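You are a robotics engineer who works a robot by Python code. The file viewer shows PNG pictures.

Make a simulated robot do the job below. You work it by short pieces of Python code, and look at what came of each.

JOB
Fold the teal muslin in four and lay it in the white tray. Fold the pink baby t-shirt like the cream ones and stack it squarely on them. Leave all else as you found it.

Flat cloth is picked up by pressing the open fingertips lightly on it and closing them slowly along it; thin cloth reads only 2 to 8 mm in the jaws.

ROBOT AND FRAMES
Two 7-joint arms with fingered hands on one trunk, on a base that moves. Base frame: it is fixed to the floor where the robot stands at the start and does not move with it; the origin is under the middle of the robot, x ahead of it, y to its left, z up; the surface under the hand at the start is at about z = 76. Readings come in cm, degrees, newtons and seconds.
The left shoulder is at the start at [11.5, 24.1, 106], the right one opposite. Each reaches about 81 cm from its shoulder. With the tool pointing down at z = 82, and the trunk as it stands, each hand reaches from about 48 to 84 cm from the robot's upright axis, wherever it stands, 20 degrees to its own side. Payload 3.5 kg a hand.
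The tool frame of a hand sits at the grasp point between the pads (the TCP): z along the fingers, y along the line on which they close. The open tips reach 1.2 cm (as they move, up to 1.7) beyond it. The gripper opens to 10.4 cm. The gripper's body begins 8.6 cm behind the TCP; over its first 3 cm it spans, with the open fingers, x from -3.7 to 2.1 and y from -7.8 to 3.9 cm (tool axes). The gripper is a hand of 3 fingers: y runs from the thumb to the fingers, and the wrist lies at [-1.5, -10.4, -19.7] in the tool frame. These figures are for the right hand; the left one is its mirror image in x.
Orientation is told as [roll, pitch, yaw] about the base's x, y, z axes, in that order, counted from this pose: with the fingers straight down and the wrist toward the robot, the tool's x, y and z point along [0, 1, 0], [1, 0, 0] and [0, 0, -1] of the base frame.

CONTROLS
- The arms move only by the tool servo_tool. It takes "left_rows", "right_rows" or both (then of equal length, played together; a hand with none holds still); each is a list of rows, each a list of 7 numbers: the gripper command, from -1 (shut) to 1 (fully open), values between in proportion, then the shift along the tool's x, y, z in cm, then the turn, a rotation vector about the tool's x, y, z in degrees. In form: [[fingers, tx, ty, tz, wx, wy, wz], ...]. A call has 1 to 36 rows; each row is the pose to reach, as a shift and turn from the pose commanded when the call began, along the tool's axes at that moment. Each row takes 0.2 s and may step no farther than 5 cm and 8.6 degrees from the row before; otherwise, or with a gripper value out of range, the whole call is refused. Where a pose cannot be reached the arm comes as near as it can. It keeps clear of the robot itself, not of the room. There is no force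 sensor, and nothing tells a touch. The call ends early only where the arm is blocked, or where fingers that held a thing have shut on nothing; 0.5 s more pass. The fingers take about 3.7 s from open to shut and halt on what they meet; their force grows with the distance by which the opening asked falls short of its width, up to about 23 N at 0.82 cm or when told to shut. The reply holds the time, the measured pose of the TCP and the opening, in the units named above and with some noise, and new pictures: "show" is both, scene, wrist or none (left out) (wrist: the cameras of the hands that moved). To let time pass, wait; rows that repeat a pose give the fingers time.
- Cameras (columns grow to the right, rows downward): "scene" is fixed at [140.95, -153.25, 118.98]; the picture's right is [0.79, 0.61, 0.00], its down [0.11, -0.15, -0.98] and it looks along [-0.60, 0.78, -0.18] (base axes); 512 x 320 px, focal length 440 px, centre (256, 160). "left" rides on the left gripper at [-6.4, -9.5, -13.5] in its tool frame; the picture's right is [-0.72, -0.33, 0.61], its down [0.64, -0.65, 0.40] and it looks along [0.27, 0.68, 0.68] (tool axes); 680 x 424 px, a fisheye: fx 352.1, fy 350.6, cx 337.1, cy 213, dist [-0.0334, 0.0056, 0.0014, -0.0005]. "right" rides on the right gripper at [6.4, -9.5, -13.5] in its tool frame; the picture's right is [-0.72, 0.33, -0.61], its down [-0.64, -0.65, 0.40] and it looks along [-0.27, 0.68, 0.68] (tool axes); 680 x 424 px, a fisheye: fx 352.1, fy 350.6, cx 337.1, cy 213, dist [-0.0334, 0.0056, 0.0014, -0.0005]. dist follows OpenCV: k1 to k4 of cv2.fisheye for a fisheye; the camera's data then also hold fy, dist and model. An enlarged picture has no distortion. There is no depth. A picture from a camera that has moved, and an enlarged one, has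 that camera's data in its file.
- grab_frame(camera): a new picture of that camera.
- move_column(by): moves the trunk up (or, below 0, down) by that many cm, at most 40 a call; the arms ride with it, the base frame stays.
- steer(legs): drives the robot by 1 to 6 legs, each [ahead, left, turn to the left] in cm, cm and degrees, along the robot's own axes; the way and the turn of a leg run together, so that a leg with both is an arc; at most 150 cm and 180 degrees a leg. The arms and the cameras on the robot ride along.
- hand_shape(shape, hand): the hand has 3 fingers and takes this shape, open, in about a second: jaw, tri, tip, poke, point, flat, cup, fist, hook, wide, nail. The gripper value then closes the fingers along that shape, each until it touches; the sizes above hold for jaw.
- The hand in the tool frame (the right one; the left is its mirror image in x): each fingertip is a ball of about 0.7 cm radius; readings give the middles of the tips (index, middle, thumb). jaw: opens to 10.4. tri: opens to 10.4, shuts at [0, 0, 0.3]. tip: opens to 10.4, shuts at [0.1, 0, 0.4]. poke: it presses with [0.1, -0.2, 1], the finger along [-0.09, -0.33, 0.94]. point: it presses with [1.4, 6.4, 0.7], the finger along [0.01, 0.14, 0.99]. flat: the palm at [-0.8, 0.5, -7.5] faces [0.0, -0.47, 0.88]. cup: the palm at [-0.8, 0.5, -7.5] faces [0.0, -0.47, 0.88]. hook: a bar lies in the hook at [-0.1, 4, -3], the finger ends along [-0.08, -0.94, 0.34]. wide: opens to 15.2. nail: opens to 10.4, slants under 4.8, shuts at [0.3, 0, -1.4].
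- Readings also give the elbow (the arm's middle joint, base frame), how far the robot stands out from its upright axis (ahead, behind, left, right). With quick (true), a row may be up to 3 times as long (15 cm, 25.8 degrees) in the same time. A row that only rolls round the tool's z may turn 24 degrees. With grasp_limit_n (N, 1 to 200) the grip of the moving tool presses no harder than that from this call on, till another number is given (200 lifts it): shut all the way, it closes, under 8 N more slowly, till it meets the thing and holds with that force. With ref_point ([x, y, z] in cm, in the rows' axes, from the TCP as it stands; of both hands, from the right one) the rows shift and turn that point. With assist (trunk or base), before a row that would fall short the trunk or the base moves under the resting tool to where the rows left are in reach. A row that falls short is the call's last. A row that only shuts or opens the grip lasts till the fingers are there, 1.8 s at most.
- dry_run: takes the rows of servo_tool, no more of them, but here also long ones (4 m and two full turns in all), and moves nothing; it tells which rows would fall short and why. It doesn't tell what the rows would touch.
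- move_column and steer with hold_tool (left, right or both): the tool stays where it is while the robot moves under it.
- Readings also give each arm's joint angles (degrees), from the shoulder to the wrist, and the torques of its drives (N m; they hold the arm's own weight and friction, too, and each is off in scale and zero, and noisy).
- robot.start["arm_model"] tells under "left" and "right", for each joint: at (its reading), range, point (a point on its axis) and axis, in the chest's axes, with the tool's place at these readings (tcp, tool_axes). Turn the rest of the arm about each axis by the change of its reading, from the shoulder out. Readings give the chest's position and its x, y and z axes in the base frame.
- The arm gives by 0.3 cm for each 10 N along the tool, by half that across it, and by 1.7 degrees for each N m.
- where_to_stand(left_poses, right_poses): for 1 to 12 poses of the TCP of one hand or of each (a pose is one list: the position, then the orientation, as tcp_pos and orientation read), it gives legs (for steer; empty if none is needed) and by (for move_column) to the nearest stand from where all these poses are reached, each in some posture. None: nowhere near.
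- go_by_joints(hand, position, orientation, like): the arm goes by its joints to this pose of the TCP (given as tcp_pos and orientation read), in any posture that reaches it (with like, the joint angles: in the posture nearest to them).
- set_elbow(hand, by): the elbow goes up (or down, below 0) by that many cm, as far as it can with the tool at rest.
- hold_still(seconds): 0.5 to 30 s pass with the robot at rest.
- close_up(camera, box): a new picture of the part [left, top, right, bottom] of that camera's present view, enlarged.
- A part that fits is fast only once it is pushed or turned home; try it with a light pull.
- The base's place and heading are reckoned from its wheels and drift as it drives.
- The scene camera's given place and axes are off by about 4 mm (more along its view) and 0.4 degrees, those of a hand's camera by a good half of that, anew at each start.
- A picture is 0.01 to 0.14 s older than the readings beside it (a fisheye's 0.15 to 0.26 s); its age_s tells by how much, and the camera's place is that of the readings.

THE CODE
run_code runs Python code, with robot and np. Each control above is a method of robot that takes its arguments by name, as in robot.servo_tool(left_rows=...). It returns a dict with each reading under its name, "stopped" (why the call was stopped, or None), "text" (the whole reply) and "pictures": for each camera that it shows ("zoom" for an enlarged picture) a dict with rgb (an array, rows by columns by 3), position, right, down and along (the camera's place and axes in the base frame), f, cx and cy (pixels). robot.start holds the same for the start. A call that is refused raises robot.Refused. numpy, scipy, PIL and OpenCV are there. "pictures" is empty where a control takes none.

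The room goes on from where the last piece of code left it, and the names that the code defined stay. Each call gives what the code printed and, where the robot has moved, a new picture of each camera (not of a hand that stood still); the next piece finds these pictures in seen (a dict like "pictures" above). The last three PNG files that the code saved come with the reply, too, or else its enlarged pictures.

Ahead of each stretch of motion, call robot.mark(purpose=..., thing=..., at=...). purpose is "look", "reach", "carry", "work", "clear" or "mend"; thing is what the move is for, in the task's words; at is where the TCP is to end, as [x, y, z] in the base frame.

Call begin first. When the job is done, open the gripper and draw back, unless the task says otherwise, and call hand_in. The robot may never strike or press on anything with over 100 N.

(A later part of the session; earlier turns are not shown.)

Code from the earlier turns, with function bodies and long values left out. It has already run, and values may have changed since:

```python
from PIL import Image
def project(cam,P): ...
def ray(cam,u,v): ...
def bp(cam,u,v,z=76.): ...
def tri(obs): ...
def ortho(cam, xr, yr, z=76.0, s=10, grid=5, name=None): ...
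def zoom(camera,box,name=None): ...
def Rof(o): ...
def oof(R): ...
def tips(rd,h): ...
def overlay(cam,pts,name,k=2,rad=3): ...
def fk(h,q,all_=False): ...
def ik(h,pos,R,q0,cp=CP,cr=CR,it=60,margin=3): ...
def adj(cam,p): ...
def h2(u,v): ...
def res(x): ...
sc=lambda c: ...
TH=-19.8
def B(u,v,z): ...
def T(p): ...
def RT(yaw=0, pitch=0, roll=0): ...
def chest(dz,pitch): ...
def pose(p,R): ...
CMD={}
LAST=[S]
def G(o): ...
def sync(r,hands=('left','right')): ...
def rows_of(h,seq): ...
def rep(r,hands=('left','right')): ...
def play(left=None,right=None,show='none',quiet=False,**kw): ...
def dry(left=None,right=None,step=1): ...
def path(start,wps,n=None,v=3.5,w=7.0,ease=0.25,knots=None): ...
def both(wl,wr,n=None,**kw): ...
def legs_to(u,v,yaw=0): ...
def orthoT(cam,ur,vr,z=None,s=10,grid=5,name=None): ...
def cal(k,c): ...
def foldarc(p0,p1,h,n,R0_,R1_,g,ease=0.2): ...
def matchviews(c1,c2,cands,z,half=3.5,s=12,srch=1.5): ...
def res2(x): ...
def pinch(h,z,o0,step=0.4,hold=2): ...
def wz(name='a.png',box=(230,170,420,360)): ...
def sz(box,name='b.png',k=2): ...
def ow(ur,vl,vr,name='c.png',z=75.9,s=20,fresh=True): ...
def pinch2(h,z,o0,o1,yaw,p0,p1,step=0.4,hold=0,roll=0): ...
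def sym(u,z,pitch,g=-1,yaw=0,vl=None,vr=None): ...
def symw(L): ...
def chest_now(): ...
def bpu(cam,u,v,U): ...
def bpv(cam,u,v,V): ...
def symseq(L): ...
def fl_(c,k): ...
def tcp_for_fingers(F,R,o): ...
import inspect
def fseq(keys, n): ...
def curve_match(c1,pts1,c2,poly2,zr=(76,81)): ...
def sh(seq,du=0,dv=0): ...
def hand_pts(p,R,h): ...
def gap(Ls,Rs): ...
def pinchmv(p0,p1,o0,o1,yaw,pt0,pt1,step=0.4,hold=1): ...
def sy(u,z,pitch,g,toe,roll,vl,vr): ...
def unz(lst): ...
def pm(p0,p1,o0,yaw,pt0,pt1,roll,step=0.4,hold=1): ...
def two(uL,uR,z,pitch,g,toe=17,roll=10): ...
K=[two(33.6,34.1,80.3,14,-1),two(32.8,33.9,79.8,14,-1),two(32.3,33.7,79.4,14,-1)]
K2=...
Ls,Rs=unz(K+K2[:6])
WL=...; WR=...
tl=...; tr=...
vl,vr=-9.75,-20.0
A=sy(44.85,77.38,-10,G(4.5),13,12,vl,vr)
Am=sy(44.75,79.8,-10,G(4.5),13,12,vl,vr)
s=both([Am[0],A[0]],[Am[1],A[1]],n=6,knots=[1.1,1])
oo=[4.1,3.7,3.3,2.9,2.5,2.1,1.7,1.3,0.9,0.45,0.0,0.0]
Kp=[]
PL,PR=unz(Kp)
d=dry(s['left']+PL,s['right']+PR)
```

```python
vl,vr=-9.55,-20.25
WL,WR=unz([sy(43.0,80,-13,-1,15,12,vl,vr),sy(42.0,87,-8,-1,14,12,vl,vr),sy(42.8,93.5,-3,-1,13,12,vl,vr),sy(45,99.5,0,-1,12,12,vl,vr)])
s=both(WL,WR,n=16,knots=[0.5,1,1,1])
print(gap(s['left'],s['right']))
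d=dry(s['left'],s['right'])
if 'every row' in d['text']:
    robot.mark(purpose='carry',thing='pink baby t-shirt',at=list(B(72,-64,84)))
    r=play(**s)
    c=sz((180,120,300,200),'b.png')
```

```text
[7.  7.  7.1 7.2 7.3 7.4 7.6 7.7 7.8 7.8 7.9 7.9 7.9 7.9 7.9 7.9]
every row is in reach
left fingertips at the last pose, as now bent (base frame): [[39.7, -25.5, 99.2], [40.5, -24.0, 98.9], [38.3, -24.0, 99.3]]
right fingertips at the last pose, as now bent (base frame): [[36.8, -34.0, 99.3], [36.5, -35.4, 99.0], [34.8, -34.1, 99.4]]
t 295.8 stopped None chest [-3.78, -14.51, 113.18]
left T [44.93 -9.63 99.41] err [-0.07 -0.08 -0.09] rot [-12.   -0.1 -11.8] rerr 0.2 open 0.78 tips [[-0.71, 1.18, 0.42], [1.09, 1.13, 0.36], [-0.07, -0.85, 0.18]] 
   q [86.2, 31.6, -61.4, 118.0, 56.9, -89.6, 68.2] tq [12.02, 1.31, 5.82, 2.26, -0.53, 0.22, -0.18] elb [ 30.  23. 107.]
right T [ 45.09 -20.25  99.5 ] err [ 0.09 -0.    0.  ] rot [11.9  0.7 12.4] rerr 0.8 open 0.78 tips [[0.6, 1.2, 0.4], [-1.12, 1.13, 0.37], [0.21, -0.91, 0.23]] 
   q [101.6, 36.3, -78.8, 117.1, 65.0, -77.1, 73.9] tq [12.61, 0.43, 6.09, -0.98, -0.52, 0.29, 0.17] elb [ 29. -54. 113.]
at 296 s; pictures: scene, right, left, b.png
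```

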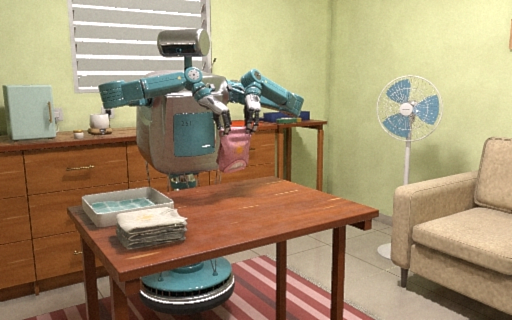

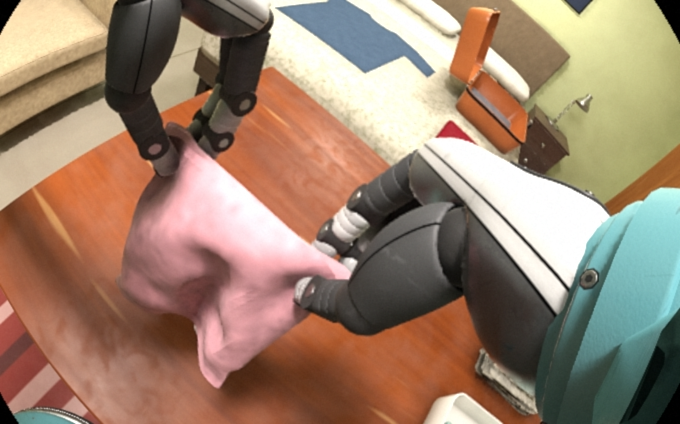

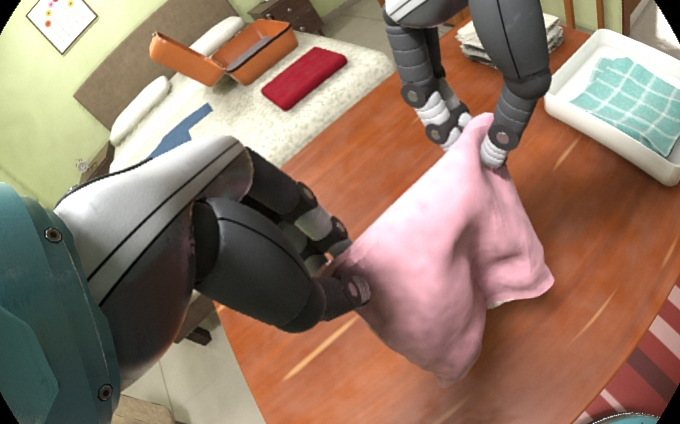

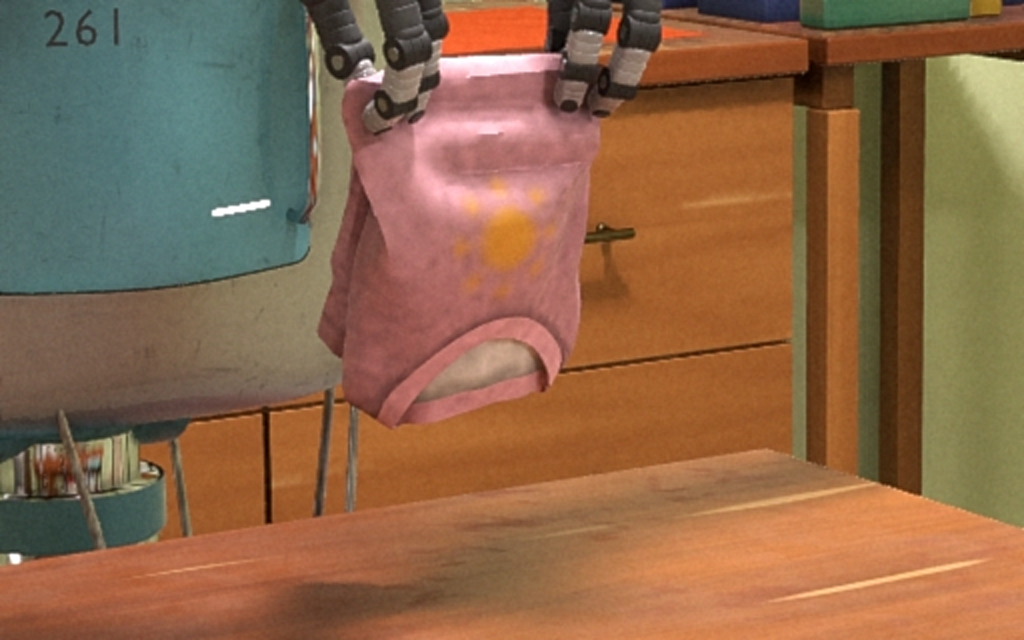

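```python
cc=sc(c)
for nm,(x,y),u in [('neckR',(390,426),45),('neckL',(548,392),45),('shR',(345,398),44),('hemR',(335,352),41.5),('apexR',(365,80),45),('apexL',(560,57),45)]:
    print(nm,T(bpu(cc,*h2(x,y),u)).round(1))
c2=sz((105,195,200,255),'a.png')
a=zoom('left',[450,0,580,100]); Image.fromarray(a['rgb']).save('b.png')
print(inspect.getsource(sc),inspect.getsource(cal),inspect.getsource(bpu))
```

```text
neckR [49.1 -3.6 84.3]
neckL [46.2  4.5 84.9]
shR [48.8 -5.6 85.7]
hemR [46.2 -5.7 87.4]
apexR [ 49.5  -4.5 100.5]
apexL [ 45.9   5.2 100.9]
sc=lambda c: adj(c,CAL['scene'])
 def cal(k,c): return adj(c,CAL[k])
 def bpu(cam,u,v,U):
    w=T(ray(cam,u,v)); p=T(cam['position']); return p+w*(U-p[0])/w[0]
at 296 s; pictures: a.png, b.png
```

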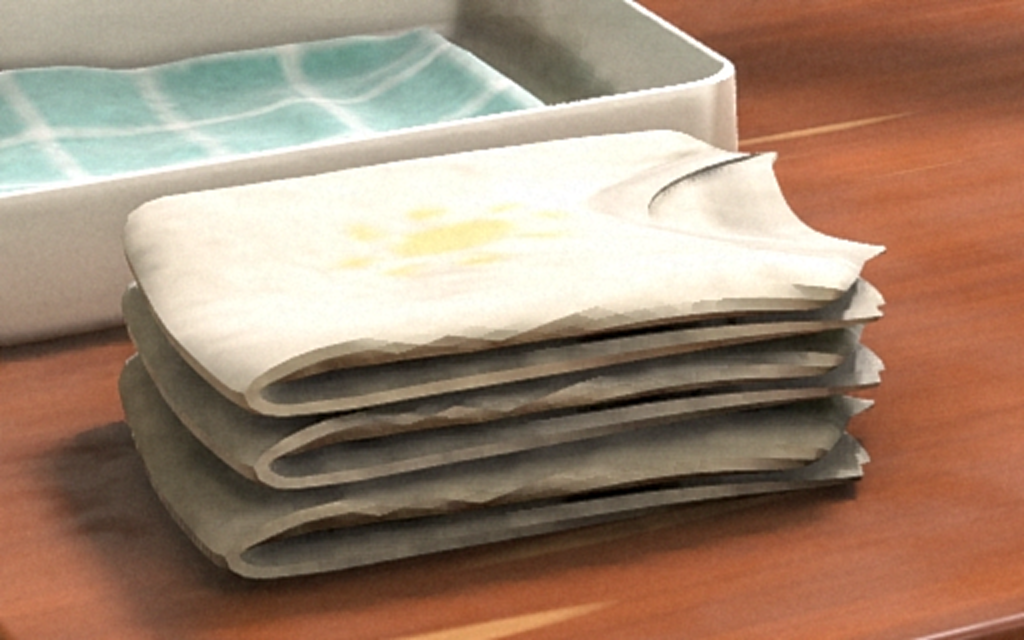

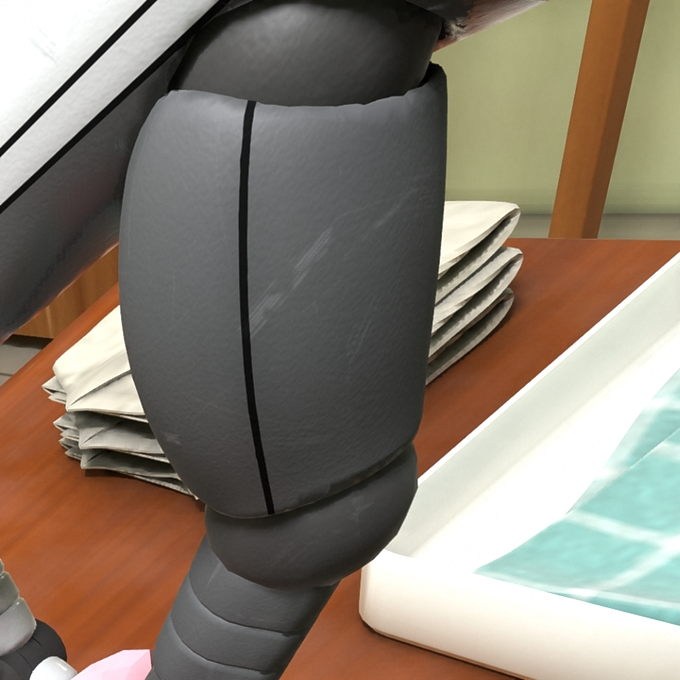

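```python
robot.mark(purpose='carry',thing='pink baby t-shirt',at=list(B(72,-55.5,99.5)))
r=robot.steer(legs=[[0,-42,0],[0,-78,88]]); sync(r); rep(r); print(r['text'][:300]); print(T(np.r_[r['robot x, y, heading'][:2],0]),r['robot x, y, heading'][2]-TH)
```

```text
t 302.6 stopped None chest [7.69, -110.64, 113.18]
left T [ 41.75 -57.69  99.39] err [0. 0. 0.] rot [-12.   -0.2  75.1] rerr 0.0 open 0.74 tips [[-0.61, 1.07, 0.4], [1.09, 1.13, 0.36], [0.18, -0.91, 0.16]] 
   q [86.2, 31.7, -61.4, 118.0, 56.8, -89.6, 68.1] tq [12.51, 0.74, 5.3, 2.82, -0.63, 0.05, -0.16] elb [  9. -71. 107.]
right T [ 52.43 -58.1   99.52] err [0. 0. 0.] rot [12.1  0.3 99.3] rerr 0.0 open 0.78 tips [[0.6, 1.2, 0.4], [-1.19, 1.04, 0.3], [0.32, -0.85, 0.16]] 
   q [101.4, 36.6, -78.8, 117.4, 64.6, -76.8, 74.1] tq [12.49, 0.84, 6.11, -0.97, -0.47, 0.16, 0.15] elb [ 86. -76. 113.]
clock: 302.6
left_tcp_pos: [19.74, -68.42, 99.39]
left_orientation: [-12.0, -0.2, 55.3]
left_opening: 0.74
left_shape: jaw
left_fingertips: [[-0.61, 1.07, 0.4], [1.09, 1.13, 0.36], [0.18, -0.91, 0.16]]
left_joint angles: [86.2, 31.7, -61.4, 118.0, 56.8, -89.6, 68.1]
left_joint torques: [12.51, 0.74,
[  44.66493703 -109.15335451    0.        ] 87.0
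at 303 s; pictures: scene, right, left
```

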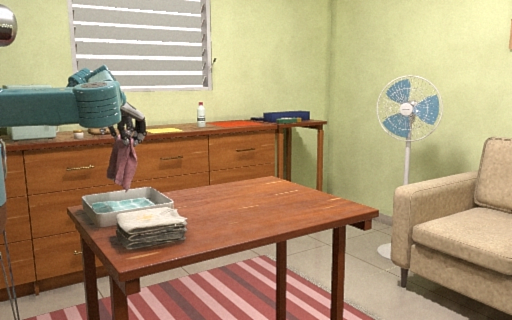

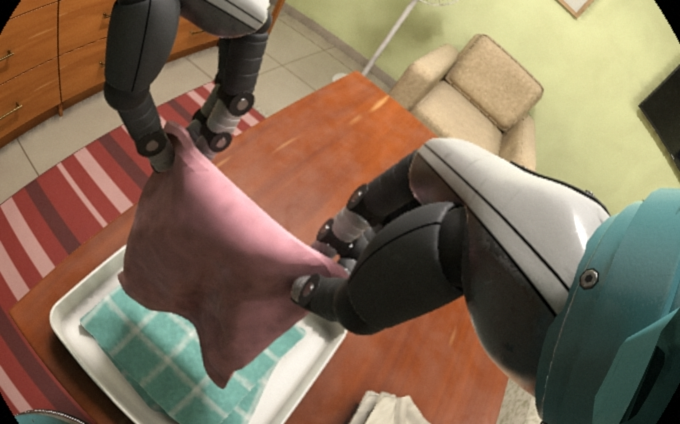

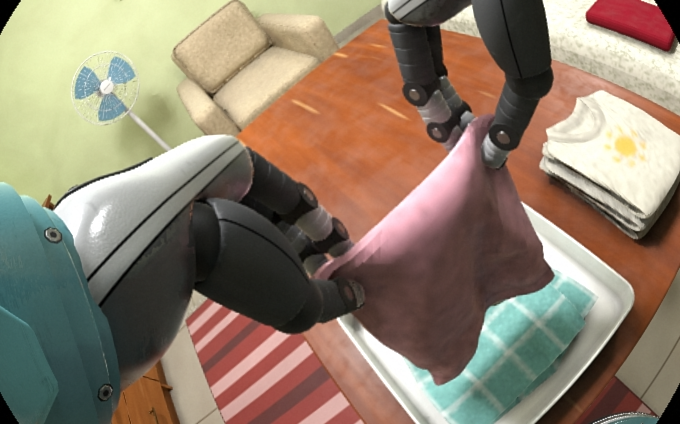

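```python
print({h:(np.round(T(CMD[h][0]),2), round(float(CMD[h][2]),2)) for h in CMD})
aS=zoom('left',[520,75,680,250]); Image.fromarray(aS['rgb']).save('a.png'); print(aS['rgb'].shape,T(aS['position']))
cS=sz((90,100,200,255),'b.png'); print(cS['rgb'].shape)
cl8=robot.grab_frame(camera='left')['pictures']['left']
o1=orthoT(cal('left',cl8),(26,92),(-78,-40),z=75.85,s=14,grid=2); o2=orthoT(cal('left',cl8),(26,92),(-78,-40),z=81.0,s=14,grid=2)
Image.fromarray(np.hstack([o1,o2])).save('c.png')
r=LAST[0]
for h in ('left','right'):
    Rm=Rof(r[h+'_orientation'])
    for t in r[h+'_fingertips']:
        P=np.array(r[h+'_tcp_pos'])+Rm@np.array(t); print(h,T(P).round(1),(project(sc(cS),P)*2).round(0))
```

```text
{'left': (array([ 41.75, -57.69,  99.39]), -1.0), 'right': (array([ 52.43, -58.1 ,  99.52]), -1.0)}
(680, 680, 3) [ 42.69992768 -67.70880796 114.05      ]
(320, 512, 3)
left [ 42.7 -56.8  99.1] [413. 169.]
left [ 41.1 -56.3  98.8] [413. 170.]
left [ 41.4 -58.5  99.2] [386. 168.]
right [ 51.6 -57.   99.2] [445. 181.]
right [ 53.3 -56.9  99. ] [454. 188.]
right [ 52.2 -59.   99.4] [421. 182.]
at 304 s; pictures: a.png, b.png, c.png
```

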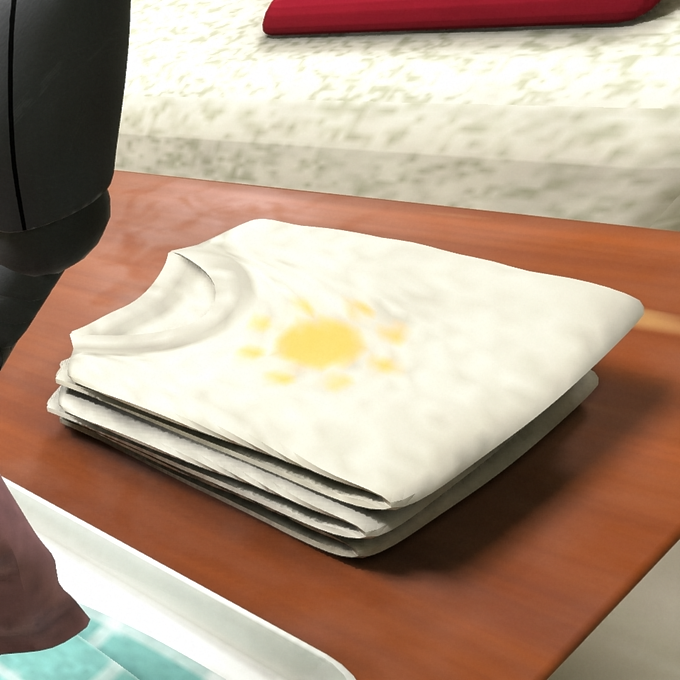

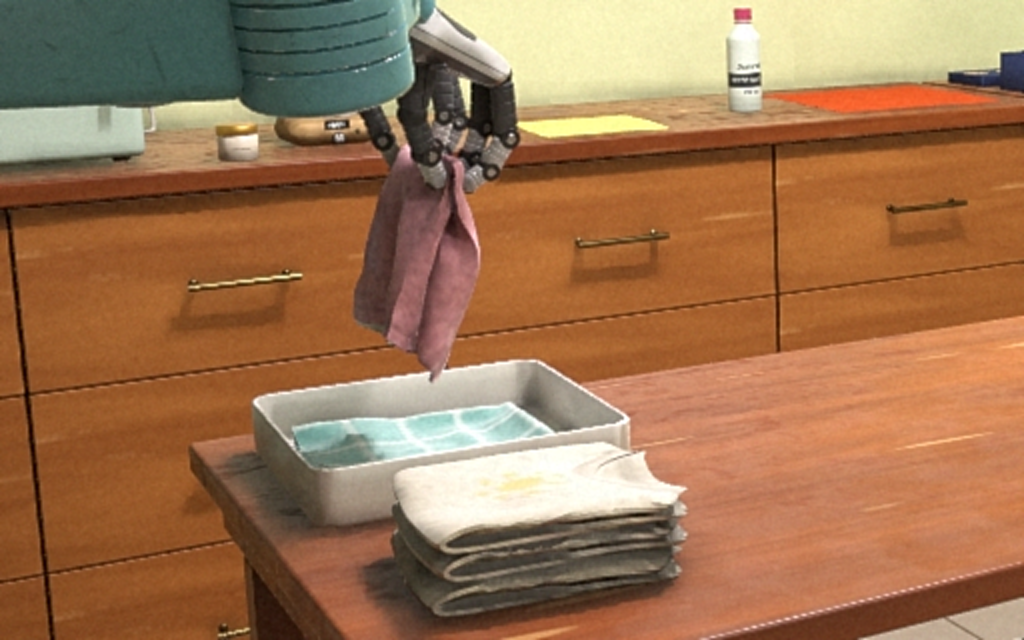

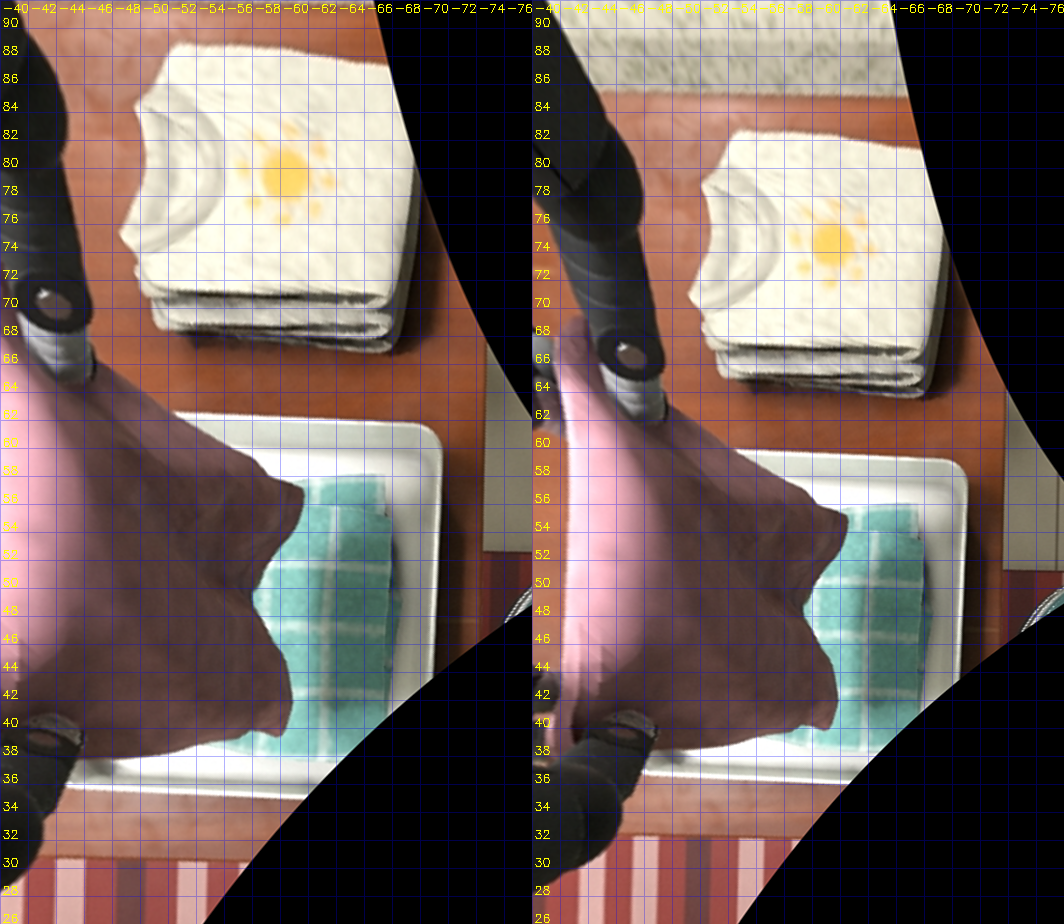

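```python
cw=cal('left',aS); cs2=sc(c2)
# features: wrist zoom px, scene zoom px (a.png of the earlier call, 2x)
feat={'sun':((319,343),(455,236)),'neckL':((70,333),(776,153)),'neckR':((171,252),(886,249)),'shL':((78,375),(675,131)),'shR':((262,219),(850,291)),'foldL':((410,501),(130,215)),'foldR':((643,305),(250,397))}
from scipy.optimize import least_squares
def dr(P,x):  # world(table) -> odometry(table)
    a=np.radians(x[2]); Rz=np.array([[np.cos(a),-np.sin(a)],[np.sin(a),np.cos(a)]]); c0=np.array([72,-57.])
    return np.r_[Rz@(P[:2]-c0)+c0+x[:2],P[2]]
names=list(feat)
cSs=sc(cS); r=LAST[0]
Rr_=Rof(r['right_orientation']); tipM=T(np.array(r['right_tcp_pos'])+Rr_@np.array(r['right_fingertips'][1]))
def res(z):
    x=z[:3]; out=[]
    for i,nm in enumerate(names):
        P=z[3+3*i:6+3*i]
        out+=list((project(cw,B(*dr(P,x)))-feat[nm][0])/3); out+=list((project(cs2,B(*P))*2-feat[nm][1])/4)
    out+=[(x[0]-2.3)/0.5,(x[1]+2.2)/0.5,x[2]/1.0]
    return out
z0=np.r_[2.3,-2.2,0,np.ravel([T(bp(cs2,*h2(*feat[n_][1]),81.0)) for n_ in names])]
sol=least_squares(res,z0); print('drift',sol.x[:3].round(2),'rms',np.sqrt(np.mean(sol.fun**2)).round(2))
STK={}
for i,nm in enumerate(names):
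    P=sol.x[3+3*i:6+3*i]; STK[nm]=P; print(nm,'world',P.round(1),'odo',dr(P,sol.x[:3]).round(1))
DR=sol.x[:3].copy()
```

```text
drift [ 2.22 -2.72 -0.45] rms 0.52
sun world [ 71.6 -59.   81.6] odo [ 73.8 -61.7  81.6]
neckL world [ 68.3 -48.8  81.2] odo [ 70.5 -51.5  81.2]
neckR world [ 76.7 -49.4  80.8] odo [ 79.  -52.1  80.8]
shL world [ 65.6 -50.8  81.4] odo [ 67.9 -53.5  81.4]
shR world [ 80.3 -52.   81.2] odo [ 82.5 -54.8  81.2]
foldL world [ 64.8 -65.4  81.5] odo [ 67.  -68.1  81.5]
foldR world [ 78.5 -66.5  80.8] odo [ 80.7 -69.3  80.8]
at 304 s; pictures: none, as the robot has not moved
```

```python
bx,by,bh=LAST[0]['robot x, y, heading']; b0=T(np.array([bx,by,0]))[:2]; hd=bh-TH
FRM=dict(o=b0+41.5*np.array([np.cos(np.radians(hd)),np.sin(np.radians(hd))]),h=hd)
def SP(a,b,z):
    h=np.radians(FRM['h']); p=FRM['o']+a*np.array([np.cos(h),np.sin(h)])+b*np.array([-np.sin(h),np.cos(h)]); return B(p[0],p[1],z)
def SI(P):
    h=np.radians(FRM['h']); t=T(P); d=t[:2]-FRM['o']; return np.array([d@[np.cos(h),np.sin(h)],d@[-np.sin(h),np.cos(h)],t[2]])
def sk(a,z,pitch,g=-1,toe=10,roll=10,w=5.4,b=0,da=0): return ((SP(a+da,b+w,z),RT(FRM['h']-toe,pitch,-roll),g),(SP(a-da,b-w,z),RT(FRM['h']+toe,pitch,roll),g))
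print(SI(CMD['left'][0]).round(2),SI(CMD['right'][0]).round(2))
for pe in (30,40):
    tl,tr=unz([sk(15,99,15),sk(19,96,25),sk(14,94,25),sk(7,89,30),sk(2.5,83.5,pe),sk(0,83.5,pe-15,0),sk(-2,85,10,0)])
    print(gap(tl,tr)); d=dry(tl,tr)
```

```text
[ 9.74  5.6  99.39] [ 9.89 -5.08 99.52]
[7.5 8.1 8.1 8.4 8.4 7.5 7.1]
right hand would fall short: row 7 (row 7: joint 4 at its end (1 is at the shoulder); short by 0.5 cm and 1.0 degrees; the last pose is in reach with the trunk moved by 5.0 cm; with assist the robot looks for a place from which the rows are in reach)
left fingertips at the last pose, as now bent (base frame): [[16.6, -78.7, 84.9], [15.2, -77.8, 84.6], [14.8, -80.0, 84.6]]
right fingertips at the last pose, as now bent (base frame): [[24.9, -82.2, 84.9], [26.6, -82.8, 84.7], [24.8, -84.3, 84.7]]
[7.5 8.1 8.1 8.4 8.7 8.1 7.1]
right hand would fall short: row 7 (row 7: joint 4 at its end (1 is at the shoulder); short by 0.8 cm and 4.0 degrees; the last pose is in reach with the trunk moved by 5.0 cm; with assist the robot looks for a place from which the rows are in reach)
left fingertips at the last pose, as now bent (base frame): [[16.6, -78.7, 84.9], [15.2, -77.8, 84.6], [14.8, -80.0, 84.6]]
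right fingertips at the last pose, as now bent (base frame): [[24.9, -82.2, 84.9], [26.6, -82.8, 84.7], [24.8, -84.3, 84.7]]
at 304 s; pictures: scene
```

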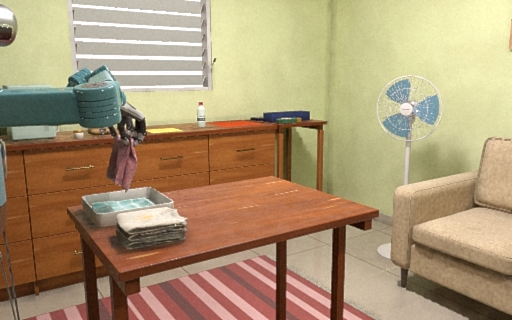

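```python
legs=legs_to(71.0,-113.3,86.0); print(legs)
robot.mark(purpose='carry',thing='pink baby t-shirt',at=list(B(74.5,-62,99.5)))
r=robot.steer(legs=legs); sync(r); rep(r); print(T(np.r_[r['robot x, y, heading'][:2],0]),r['robot x, y, heading'][2]-TH)
cS=sz((85,110,215,260),'b.png')
cl9=robot.grab_frame(camera='left')['pictures']['left']; cr9=robot.grab_frame(camera='right')['pictures']['right']
o1=orthoT(cal('left',cl9),(58,92),(-78,-44),z=81.2,s=20,grid=2); o2=orthoT(cal('right',cr9),(58,92),(-78,-44),z=81.2,s=20,grid=2)
Image.fromarray(np.hstack([o1,o2])).save('c.png')
```

```text
[[-2.531226155703219, -26.539426272007198, -1.0]]
t 306.0 stopped None chest [31.59, -123.82, 113.18]
left T [ 69.4  -61.95  99.4 ] err [0. 0. 0.] rot [-12.   -0.2  74.2] rerr 0.0 open 0.74 tips [[-0.61, 1.07, 0.4], [1.09, 1.13, 0.36], [0.18, -0.91, 0.16]] 
   q [86.2, 31.7, -61.4, 118.0, 56.8, -89.6, 68.1] tq [11.94, 0.92, 5.26, 2.67, -0.63, -0.04, -0.15] elb [ 36. -75. 107.]
right T [ 80.04 -62.52  99.5 ] err [0. 0. 0.] rot [12.1  0.3 98.3] rerr 0.0 open 0.78 tips [[0.6, 1.2, 0.4], [-1.19, 1.04, 0.3], [0.32, -0.85, 0.16]] 
   q [101.4, 36.6, -78.8, 117.4, 64.6, -76.8, 74.2] tq [12.67, 0.62, 5.95, -1.27, -0.43, 0.23, 0.2] elb [113. -81. 113.]
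[  71.01549605 -112.52686       0.        ] 86.2
at 306 s; pictures: scene, right, left, b.png, c.png
```

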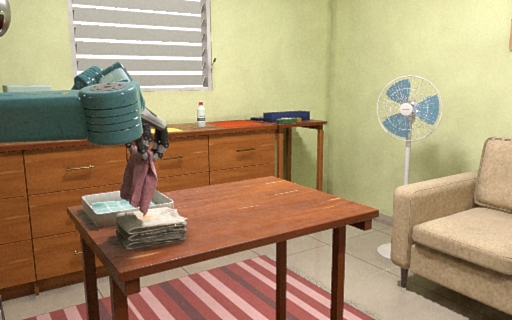

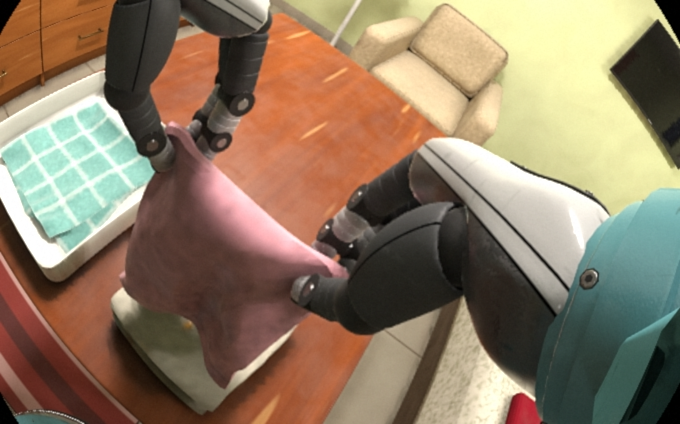

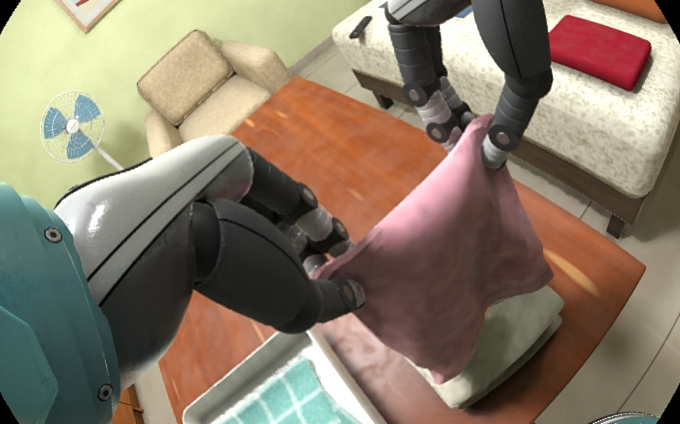

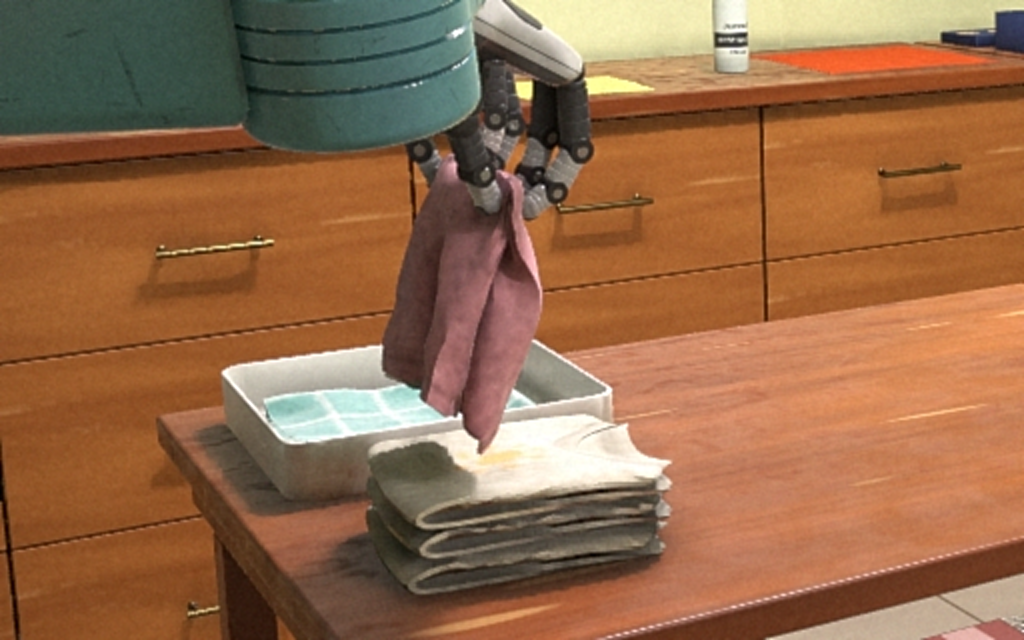

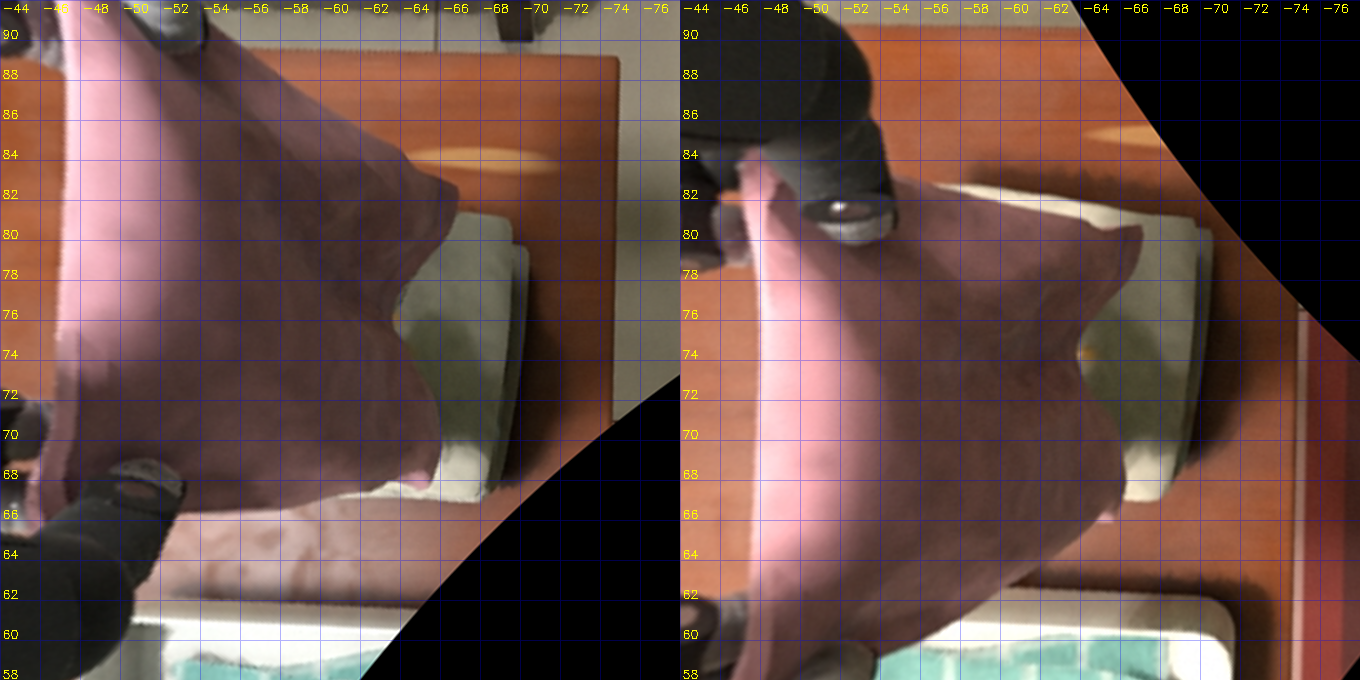

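```python
FRM=dict(o=np.array([73.95,-69.3]),h=85.7)
print(SI(CMD['left'][0]).round(2),SI(CMD['right'][0]).round(2))
WL,WR=unz([sk(13,99.6,14,toe=11,roll=11),sk(19.0,98.0,30,toe=9,roll=10,w=5.45)])
s=both(WL,WR,n=10)
d=dry(s['left'],s['right'])
if 'every row' in d['text']:
    robot.mark(purpose='carry',thing='pink baby t-shirt',at=list(SP(2.5,0,83.3)))
    r=play(**s)
    cS=sz((105,125,225,260),'b.png')
    cl9=robot.grab_frame(camera='left')['pictures']['left']; cr9=robot.grab_frame(camera='right')['pictures']['right']
    o1=orthoT(cal('left',cl9),(58,92),(-74,-40),z=81.2,s=20,grid=2); o2=orthoT(cal('right',cr9),(58,92),(-74,-40),z=81.2,s=20,grid=2)
    Image.fromarray(np.hstack([o1,o2])).save('c.png')
```

```text
[ 6.98  5.09 99.4 ] [ 7.21 -5.57 99.5 ]
every row is in reach
left fingertips at the last pose, as now bent (base frame): [[50.0, -70.1, 98.3], [48.7, -69.1, 98.0], [48.4, -71.1, 97.3]]
right fingertips at the last pose, as now bent (base frame): [[58.5, -73.9, 98.3], [60.1, -74.4, 98.1], [58.3, -75.8, 97.4]]
t 308.8 stopped None chest [31.64, -123.82, 113.13]
left T [ 70.01 -49.99  97.96] err [ 0.07 -0.04 -0.04] rot [ -9.9 -29.9  76.7] rerr 0.1 open 0.59 tips [[-0.59, 1.0, 0.38], [1.15, 1.06, 0.52], [0.15, -0.79, 0.2]] 
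   q [76.7, 32.6, -66.6, 110.7, 18.4, -64.8, 68.1] tq [12.54, 1.96, 6.3, 3.86, -1.0, 0.12, -0.16] elb [ 36. -76. 103.]
right T [ 80.83 -50.77  97.99] err [ 0.02 -0.01 -0.01] rot [ 10. -30.  95.] rerr 0.3 open 0.71 tips [[0.6, 1.2, 0.4], [-1.19, 1.04, 0.41], [0.33, -0.85, 0.22]] 
   q [90.8, 35.5, -83.9, 110.9, 19.7, -61.4, 82.5] tq [13.1, 1.75, 6.74, -0.14, -0.78, 0.02, 0.21] elb [113. -81. 108.]
at 309 s; pictures: scene, right, left, b.png, c.png
```

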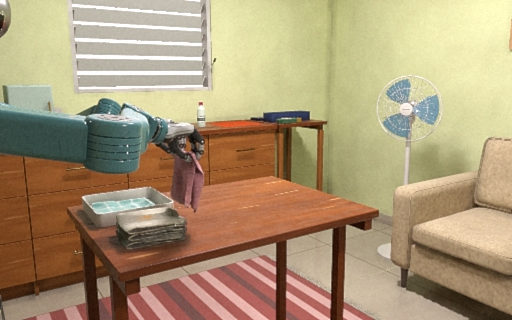

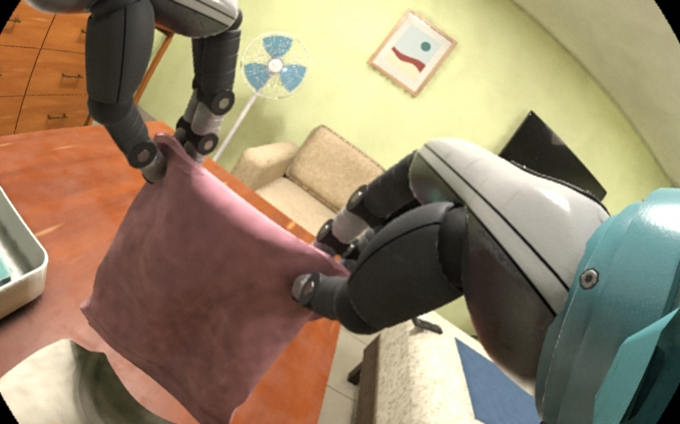

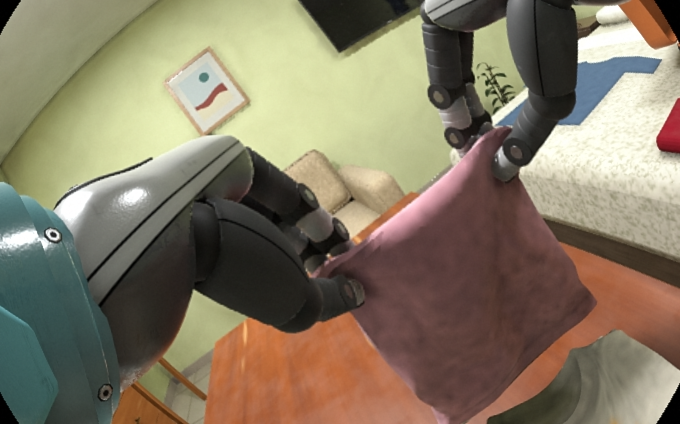

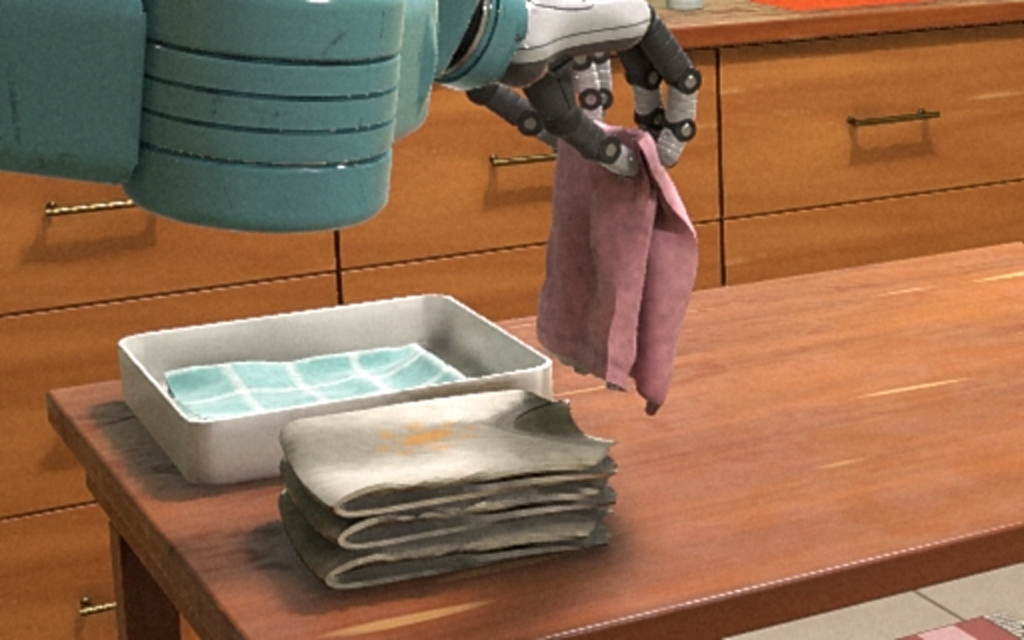

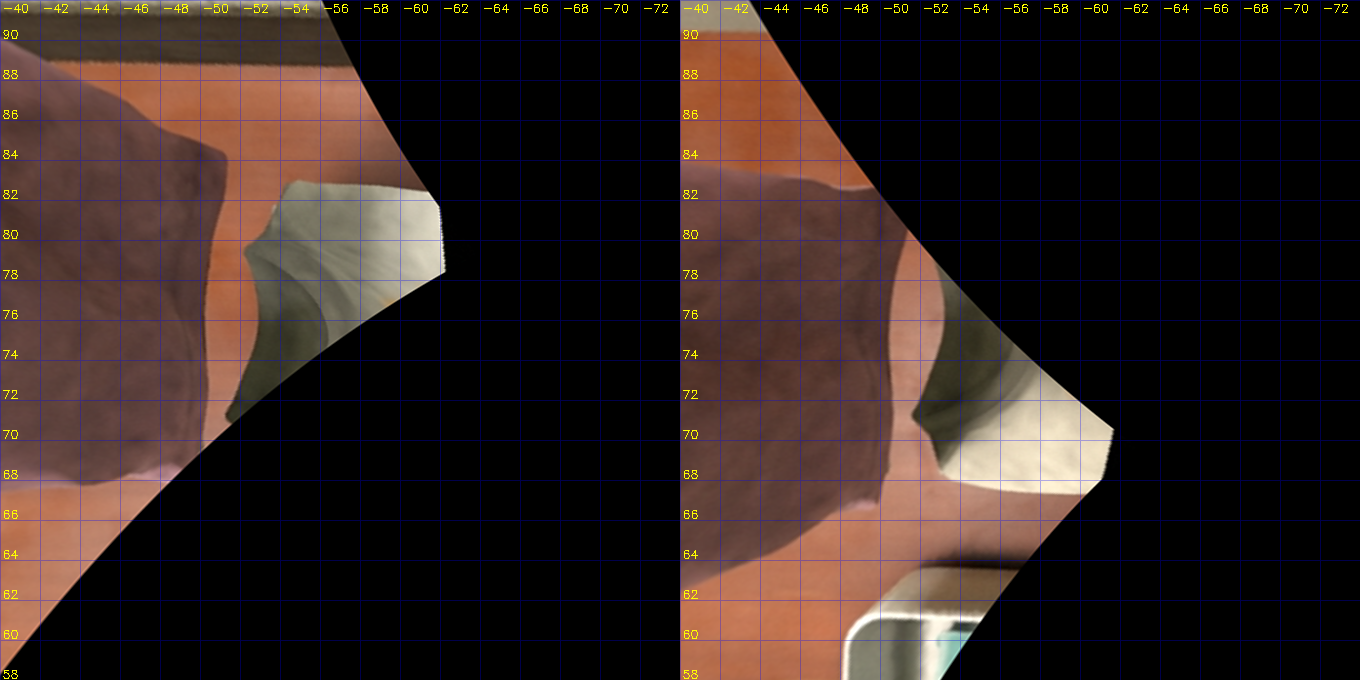

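```python
def bpb(cam,x,y,b,drift):
    # scene ray onto the vertical plane at lateral b of the stack frame (odometry), with world->odometry drift
    p=T(cam['position']); w=T(ray(cam,x,y)); P0=SI(B(*dr(p,drift))); P1=SI(B(*dr(p+w*100,drift))); t=(b-P0[1])/(P1[1]-P0[1]); return P0+(P1-P0)*t
DR2=DR+np.array([0.3,-0.15,0])
cc=sc(cS)
for nm,(x,y),b in [('cream neckR',(616,441),-4.1),('cream foldR',(336,504),-7),('pink neckR',(652,414),-4.3),('pink shR',(640,395),-6.3),('pink hemR',(615,388),-7),('pink hemL',(540,340),7),('thumbR',(628,163),-5.2),('midR',(670,152),-6.4)]:
    print(nm,bpb(cc,*h2(x,y),b,DR2).round(1))
r=LAST[0]; Rm=Rof(r['right_orientation'])
print([SI(np.array(r['right_tcp_pos'])+Rm@np.array(t)).round(1) for t in r['right_fingertips']])
cl_,cr_=cal('left',cl9),cal('right',cr9)
out=tri([(cl_,*project(cl_,B(68.6,-49.6,81.2))),(cr_,*project(cr_,B(66.8,-49.9,81.2)))]); print(out)
P=out[0] if isinstance(out,tuple) else out; print(SI(P).round(1))
```

```text
cream neckR [17.2 -4.1 81. ]
cream foldR [ 0.4 -7.  81.1]
pink neckR [19.4 -4.3 82.4]
pink shR [17.9 -6.3 84.3]
pink hemR [16.2 -7.  85.1]
pink hemL [16.4  7.  84.6]
thumbR [18.1 -5.2 97.6]
midR [20.1 -6.4 98.3]
[array([20.1, -4.6, 98.3]), array([20.4, -6.4, 98. ]), array([18.3, -5.2, 97.4])]
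(array([ 46.93905164, -73.18910318,  85.96087134]), array([0.13, 0.13]))
[15.9  6.2 86. ]
at 309 s; pictures: none, as the robot has not moved
```

```python
kw=dict(toe=9,roll=10,w=5.45,b=-0.1)
WL,WR=unz([sk(18.9,95.6,30,**kw),sk(18.2,94.2,30,**kw),sk(15.6,94.0,31,**kw),sk(12.5,93.2,33,**kw),sk(10.0,91.3,35,**kw)])
s=both(WL,WR,n=14,knots=[1,0.8,1,1.1,1])
d=dry(s['left'],s['right'])
if 'every row' in d['text']:
    r=play(**s)
    cS=sz((110,160,210,255),'b.png')
```

```text
every row is in reach
left fingertips at the last pose, as now bent (base frame): [[46.4, -78.5, 91.6], [45.2, -77.3, 91.4], [44.9, -79.3, 90.6]]
right fingertips at the last pose, as now bent (base frame): [[54.9, -82.2, 91.7], [56.6, -82.6, 91.4], [54.7, -83.9, 90.7]]
t 312.8 stopped None chest [31.62, -123.83, 113.18]
left T [ 69.4  -58.91  91.25] err [ 0.03  0.01 -0.05] rot [-10.1 -34.6  76.6] rerr 0.4 open 0.59 tips [[-0.59, 1.0, 0.38], [1.15, 1.06, 0.52], [0.15, -0.79, 0.2]] 
   q [60.0, 37.8, -71.3, 128.1, -6.2, -69.5, 77.9] tq [9.53, 1.38, 5.22, 4.6, -1.02, -0.11, -0.16] elb [ 33. -81.  97.]
right T [ 80.23 -59.74  91.29] err [-0.01  0.01 -0.01] rot [ 10.  -34.7  94.7] rerr 0.3 open 0.71 tips [[0.6, 1.2, 0.4], [-1.19, 1.04, 0.41], [0.33, -0.85, 0.22]] 
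   q [76.5, 39.3, -89.5, 128.3, -5.8, -72.8, 93.1] tq [11.1, 1.19, 5.88, 1.03, -0.73, -0.19, 0.14] elb [114. -84. 102.]
at 313 s; pictures: scene, right, left, b.png
```

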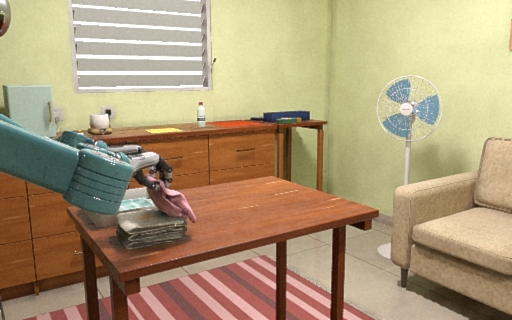

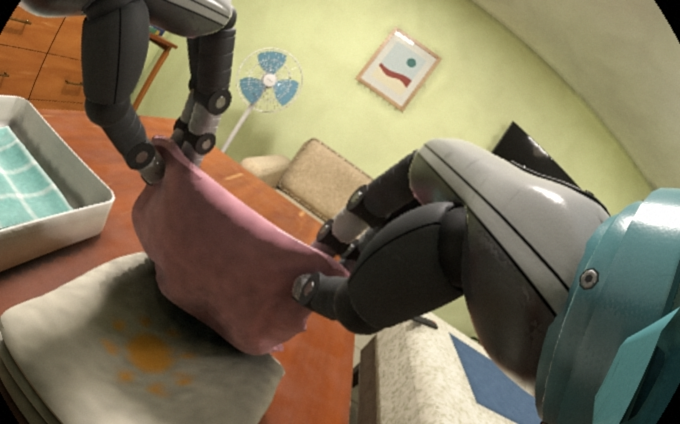

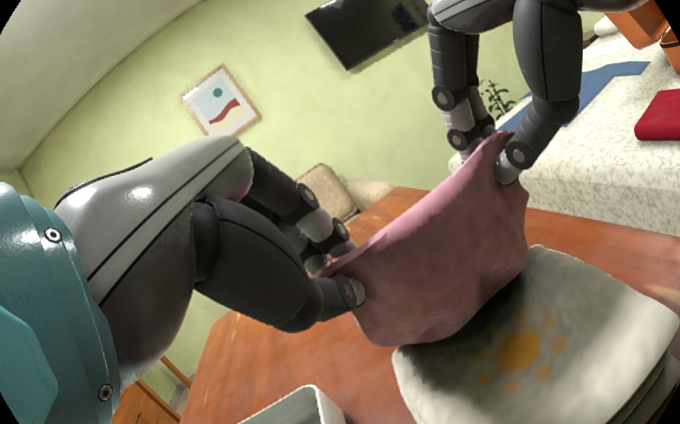

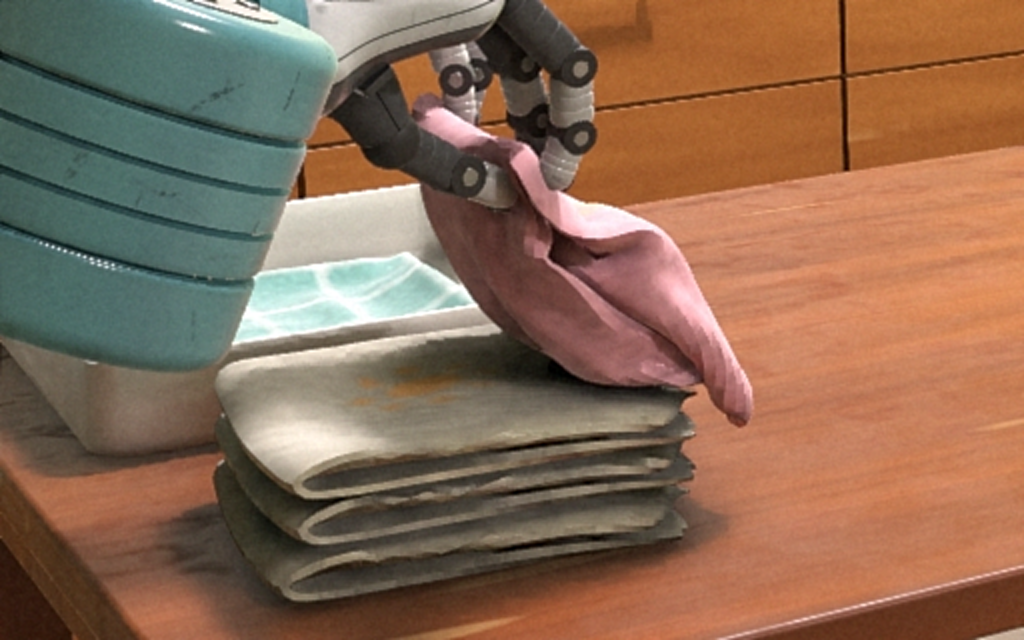

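```python
WL,WR=unz([sk(6.8,89.5,37,**kw),sk(4.2,86.8,39,**kw),sk(2.8,84.3,41,**kw)])
s=both(WL,WR,n=11,knots=[1,1,0.9])
d=dry(s['left'],s['right'])
if 'every row' in d['text']:
    r=play(**s)
    cS=sz((110,175,210,255),'b.png')
    cl9=robot.grab_frame(camera='left')['pictures']['left']; cr9=robot.grab_frame(camera='right')['pictures']['right']
    a=zoom('right',[0,60,400,424]); b=zoom('left',[280,60,680,424])
    Image.fromarray(np.hstack([a['rgb'],b['rgb']])).save('a.png')
```

```text
every row is in reach
left fingertips at the last pose, as now bent (base frame): [[43.4, -85.1, 84.7], [42.2, -83.9, 84.5], [42.0, -85.8, 83.6]]
right fingertips at the last pose, as now bent (base frame): [[51.9, -88.8, 84.8], [53.6, -89.2, 84.5], [51.8, -90.4, 83.6]]
t 315.5 stopped None chest [31.62, -123.85, 113.21]
left T [ 68.9  -66.14  84.28] err [ 0.07 -0.04 -0.02] rot [-10.1 -41.1  76.6] rerr 0.2 open 0.59 tips [[-0.59, 1.0, 0.38], [1.15, 1.06, 0.52], [0.15, -0.79, 0.2]] 
   q [43.2, 40.2, -80.7, 130.6, -38.1, -68.0, 88.3] tq [6.77, 2.27, 3.91, 5.8, -0.69, -0.39, -0.19] elb [ 31. -88.  92.]
right T [ 79.71 -66.96  84.27] err [ 0.02 -0.03 -0.03] rot [  9.9 -40.7  94.8] rerr 0.3 open 0.71 tips [[0.6, 1.2, 0.4], [-1.19, 1.04, 0.41], [0.33, -0.85, 0.22]] 
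   q [61.3, 39.2, -100.0, 130.7, -35.4, -79.0, 100.0] tq [8.21, 1.41, 4.43, 2.19, -0.66, -0.3, 0.16] elb [114. -88.  96.]
at 316 s; pictures: scene, right, left, b.png, a.png
```

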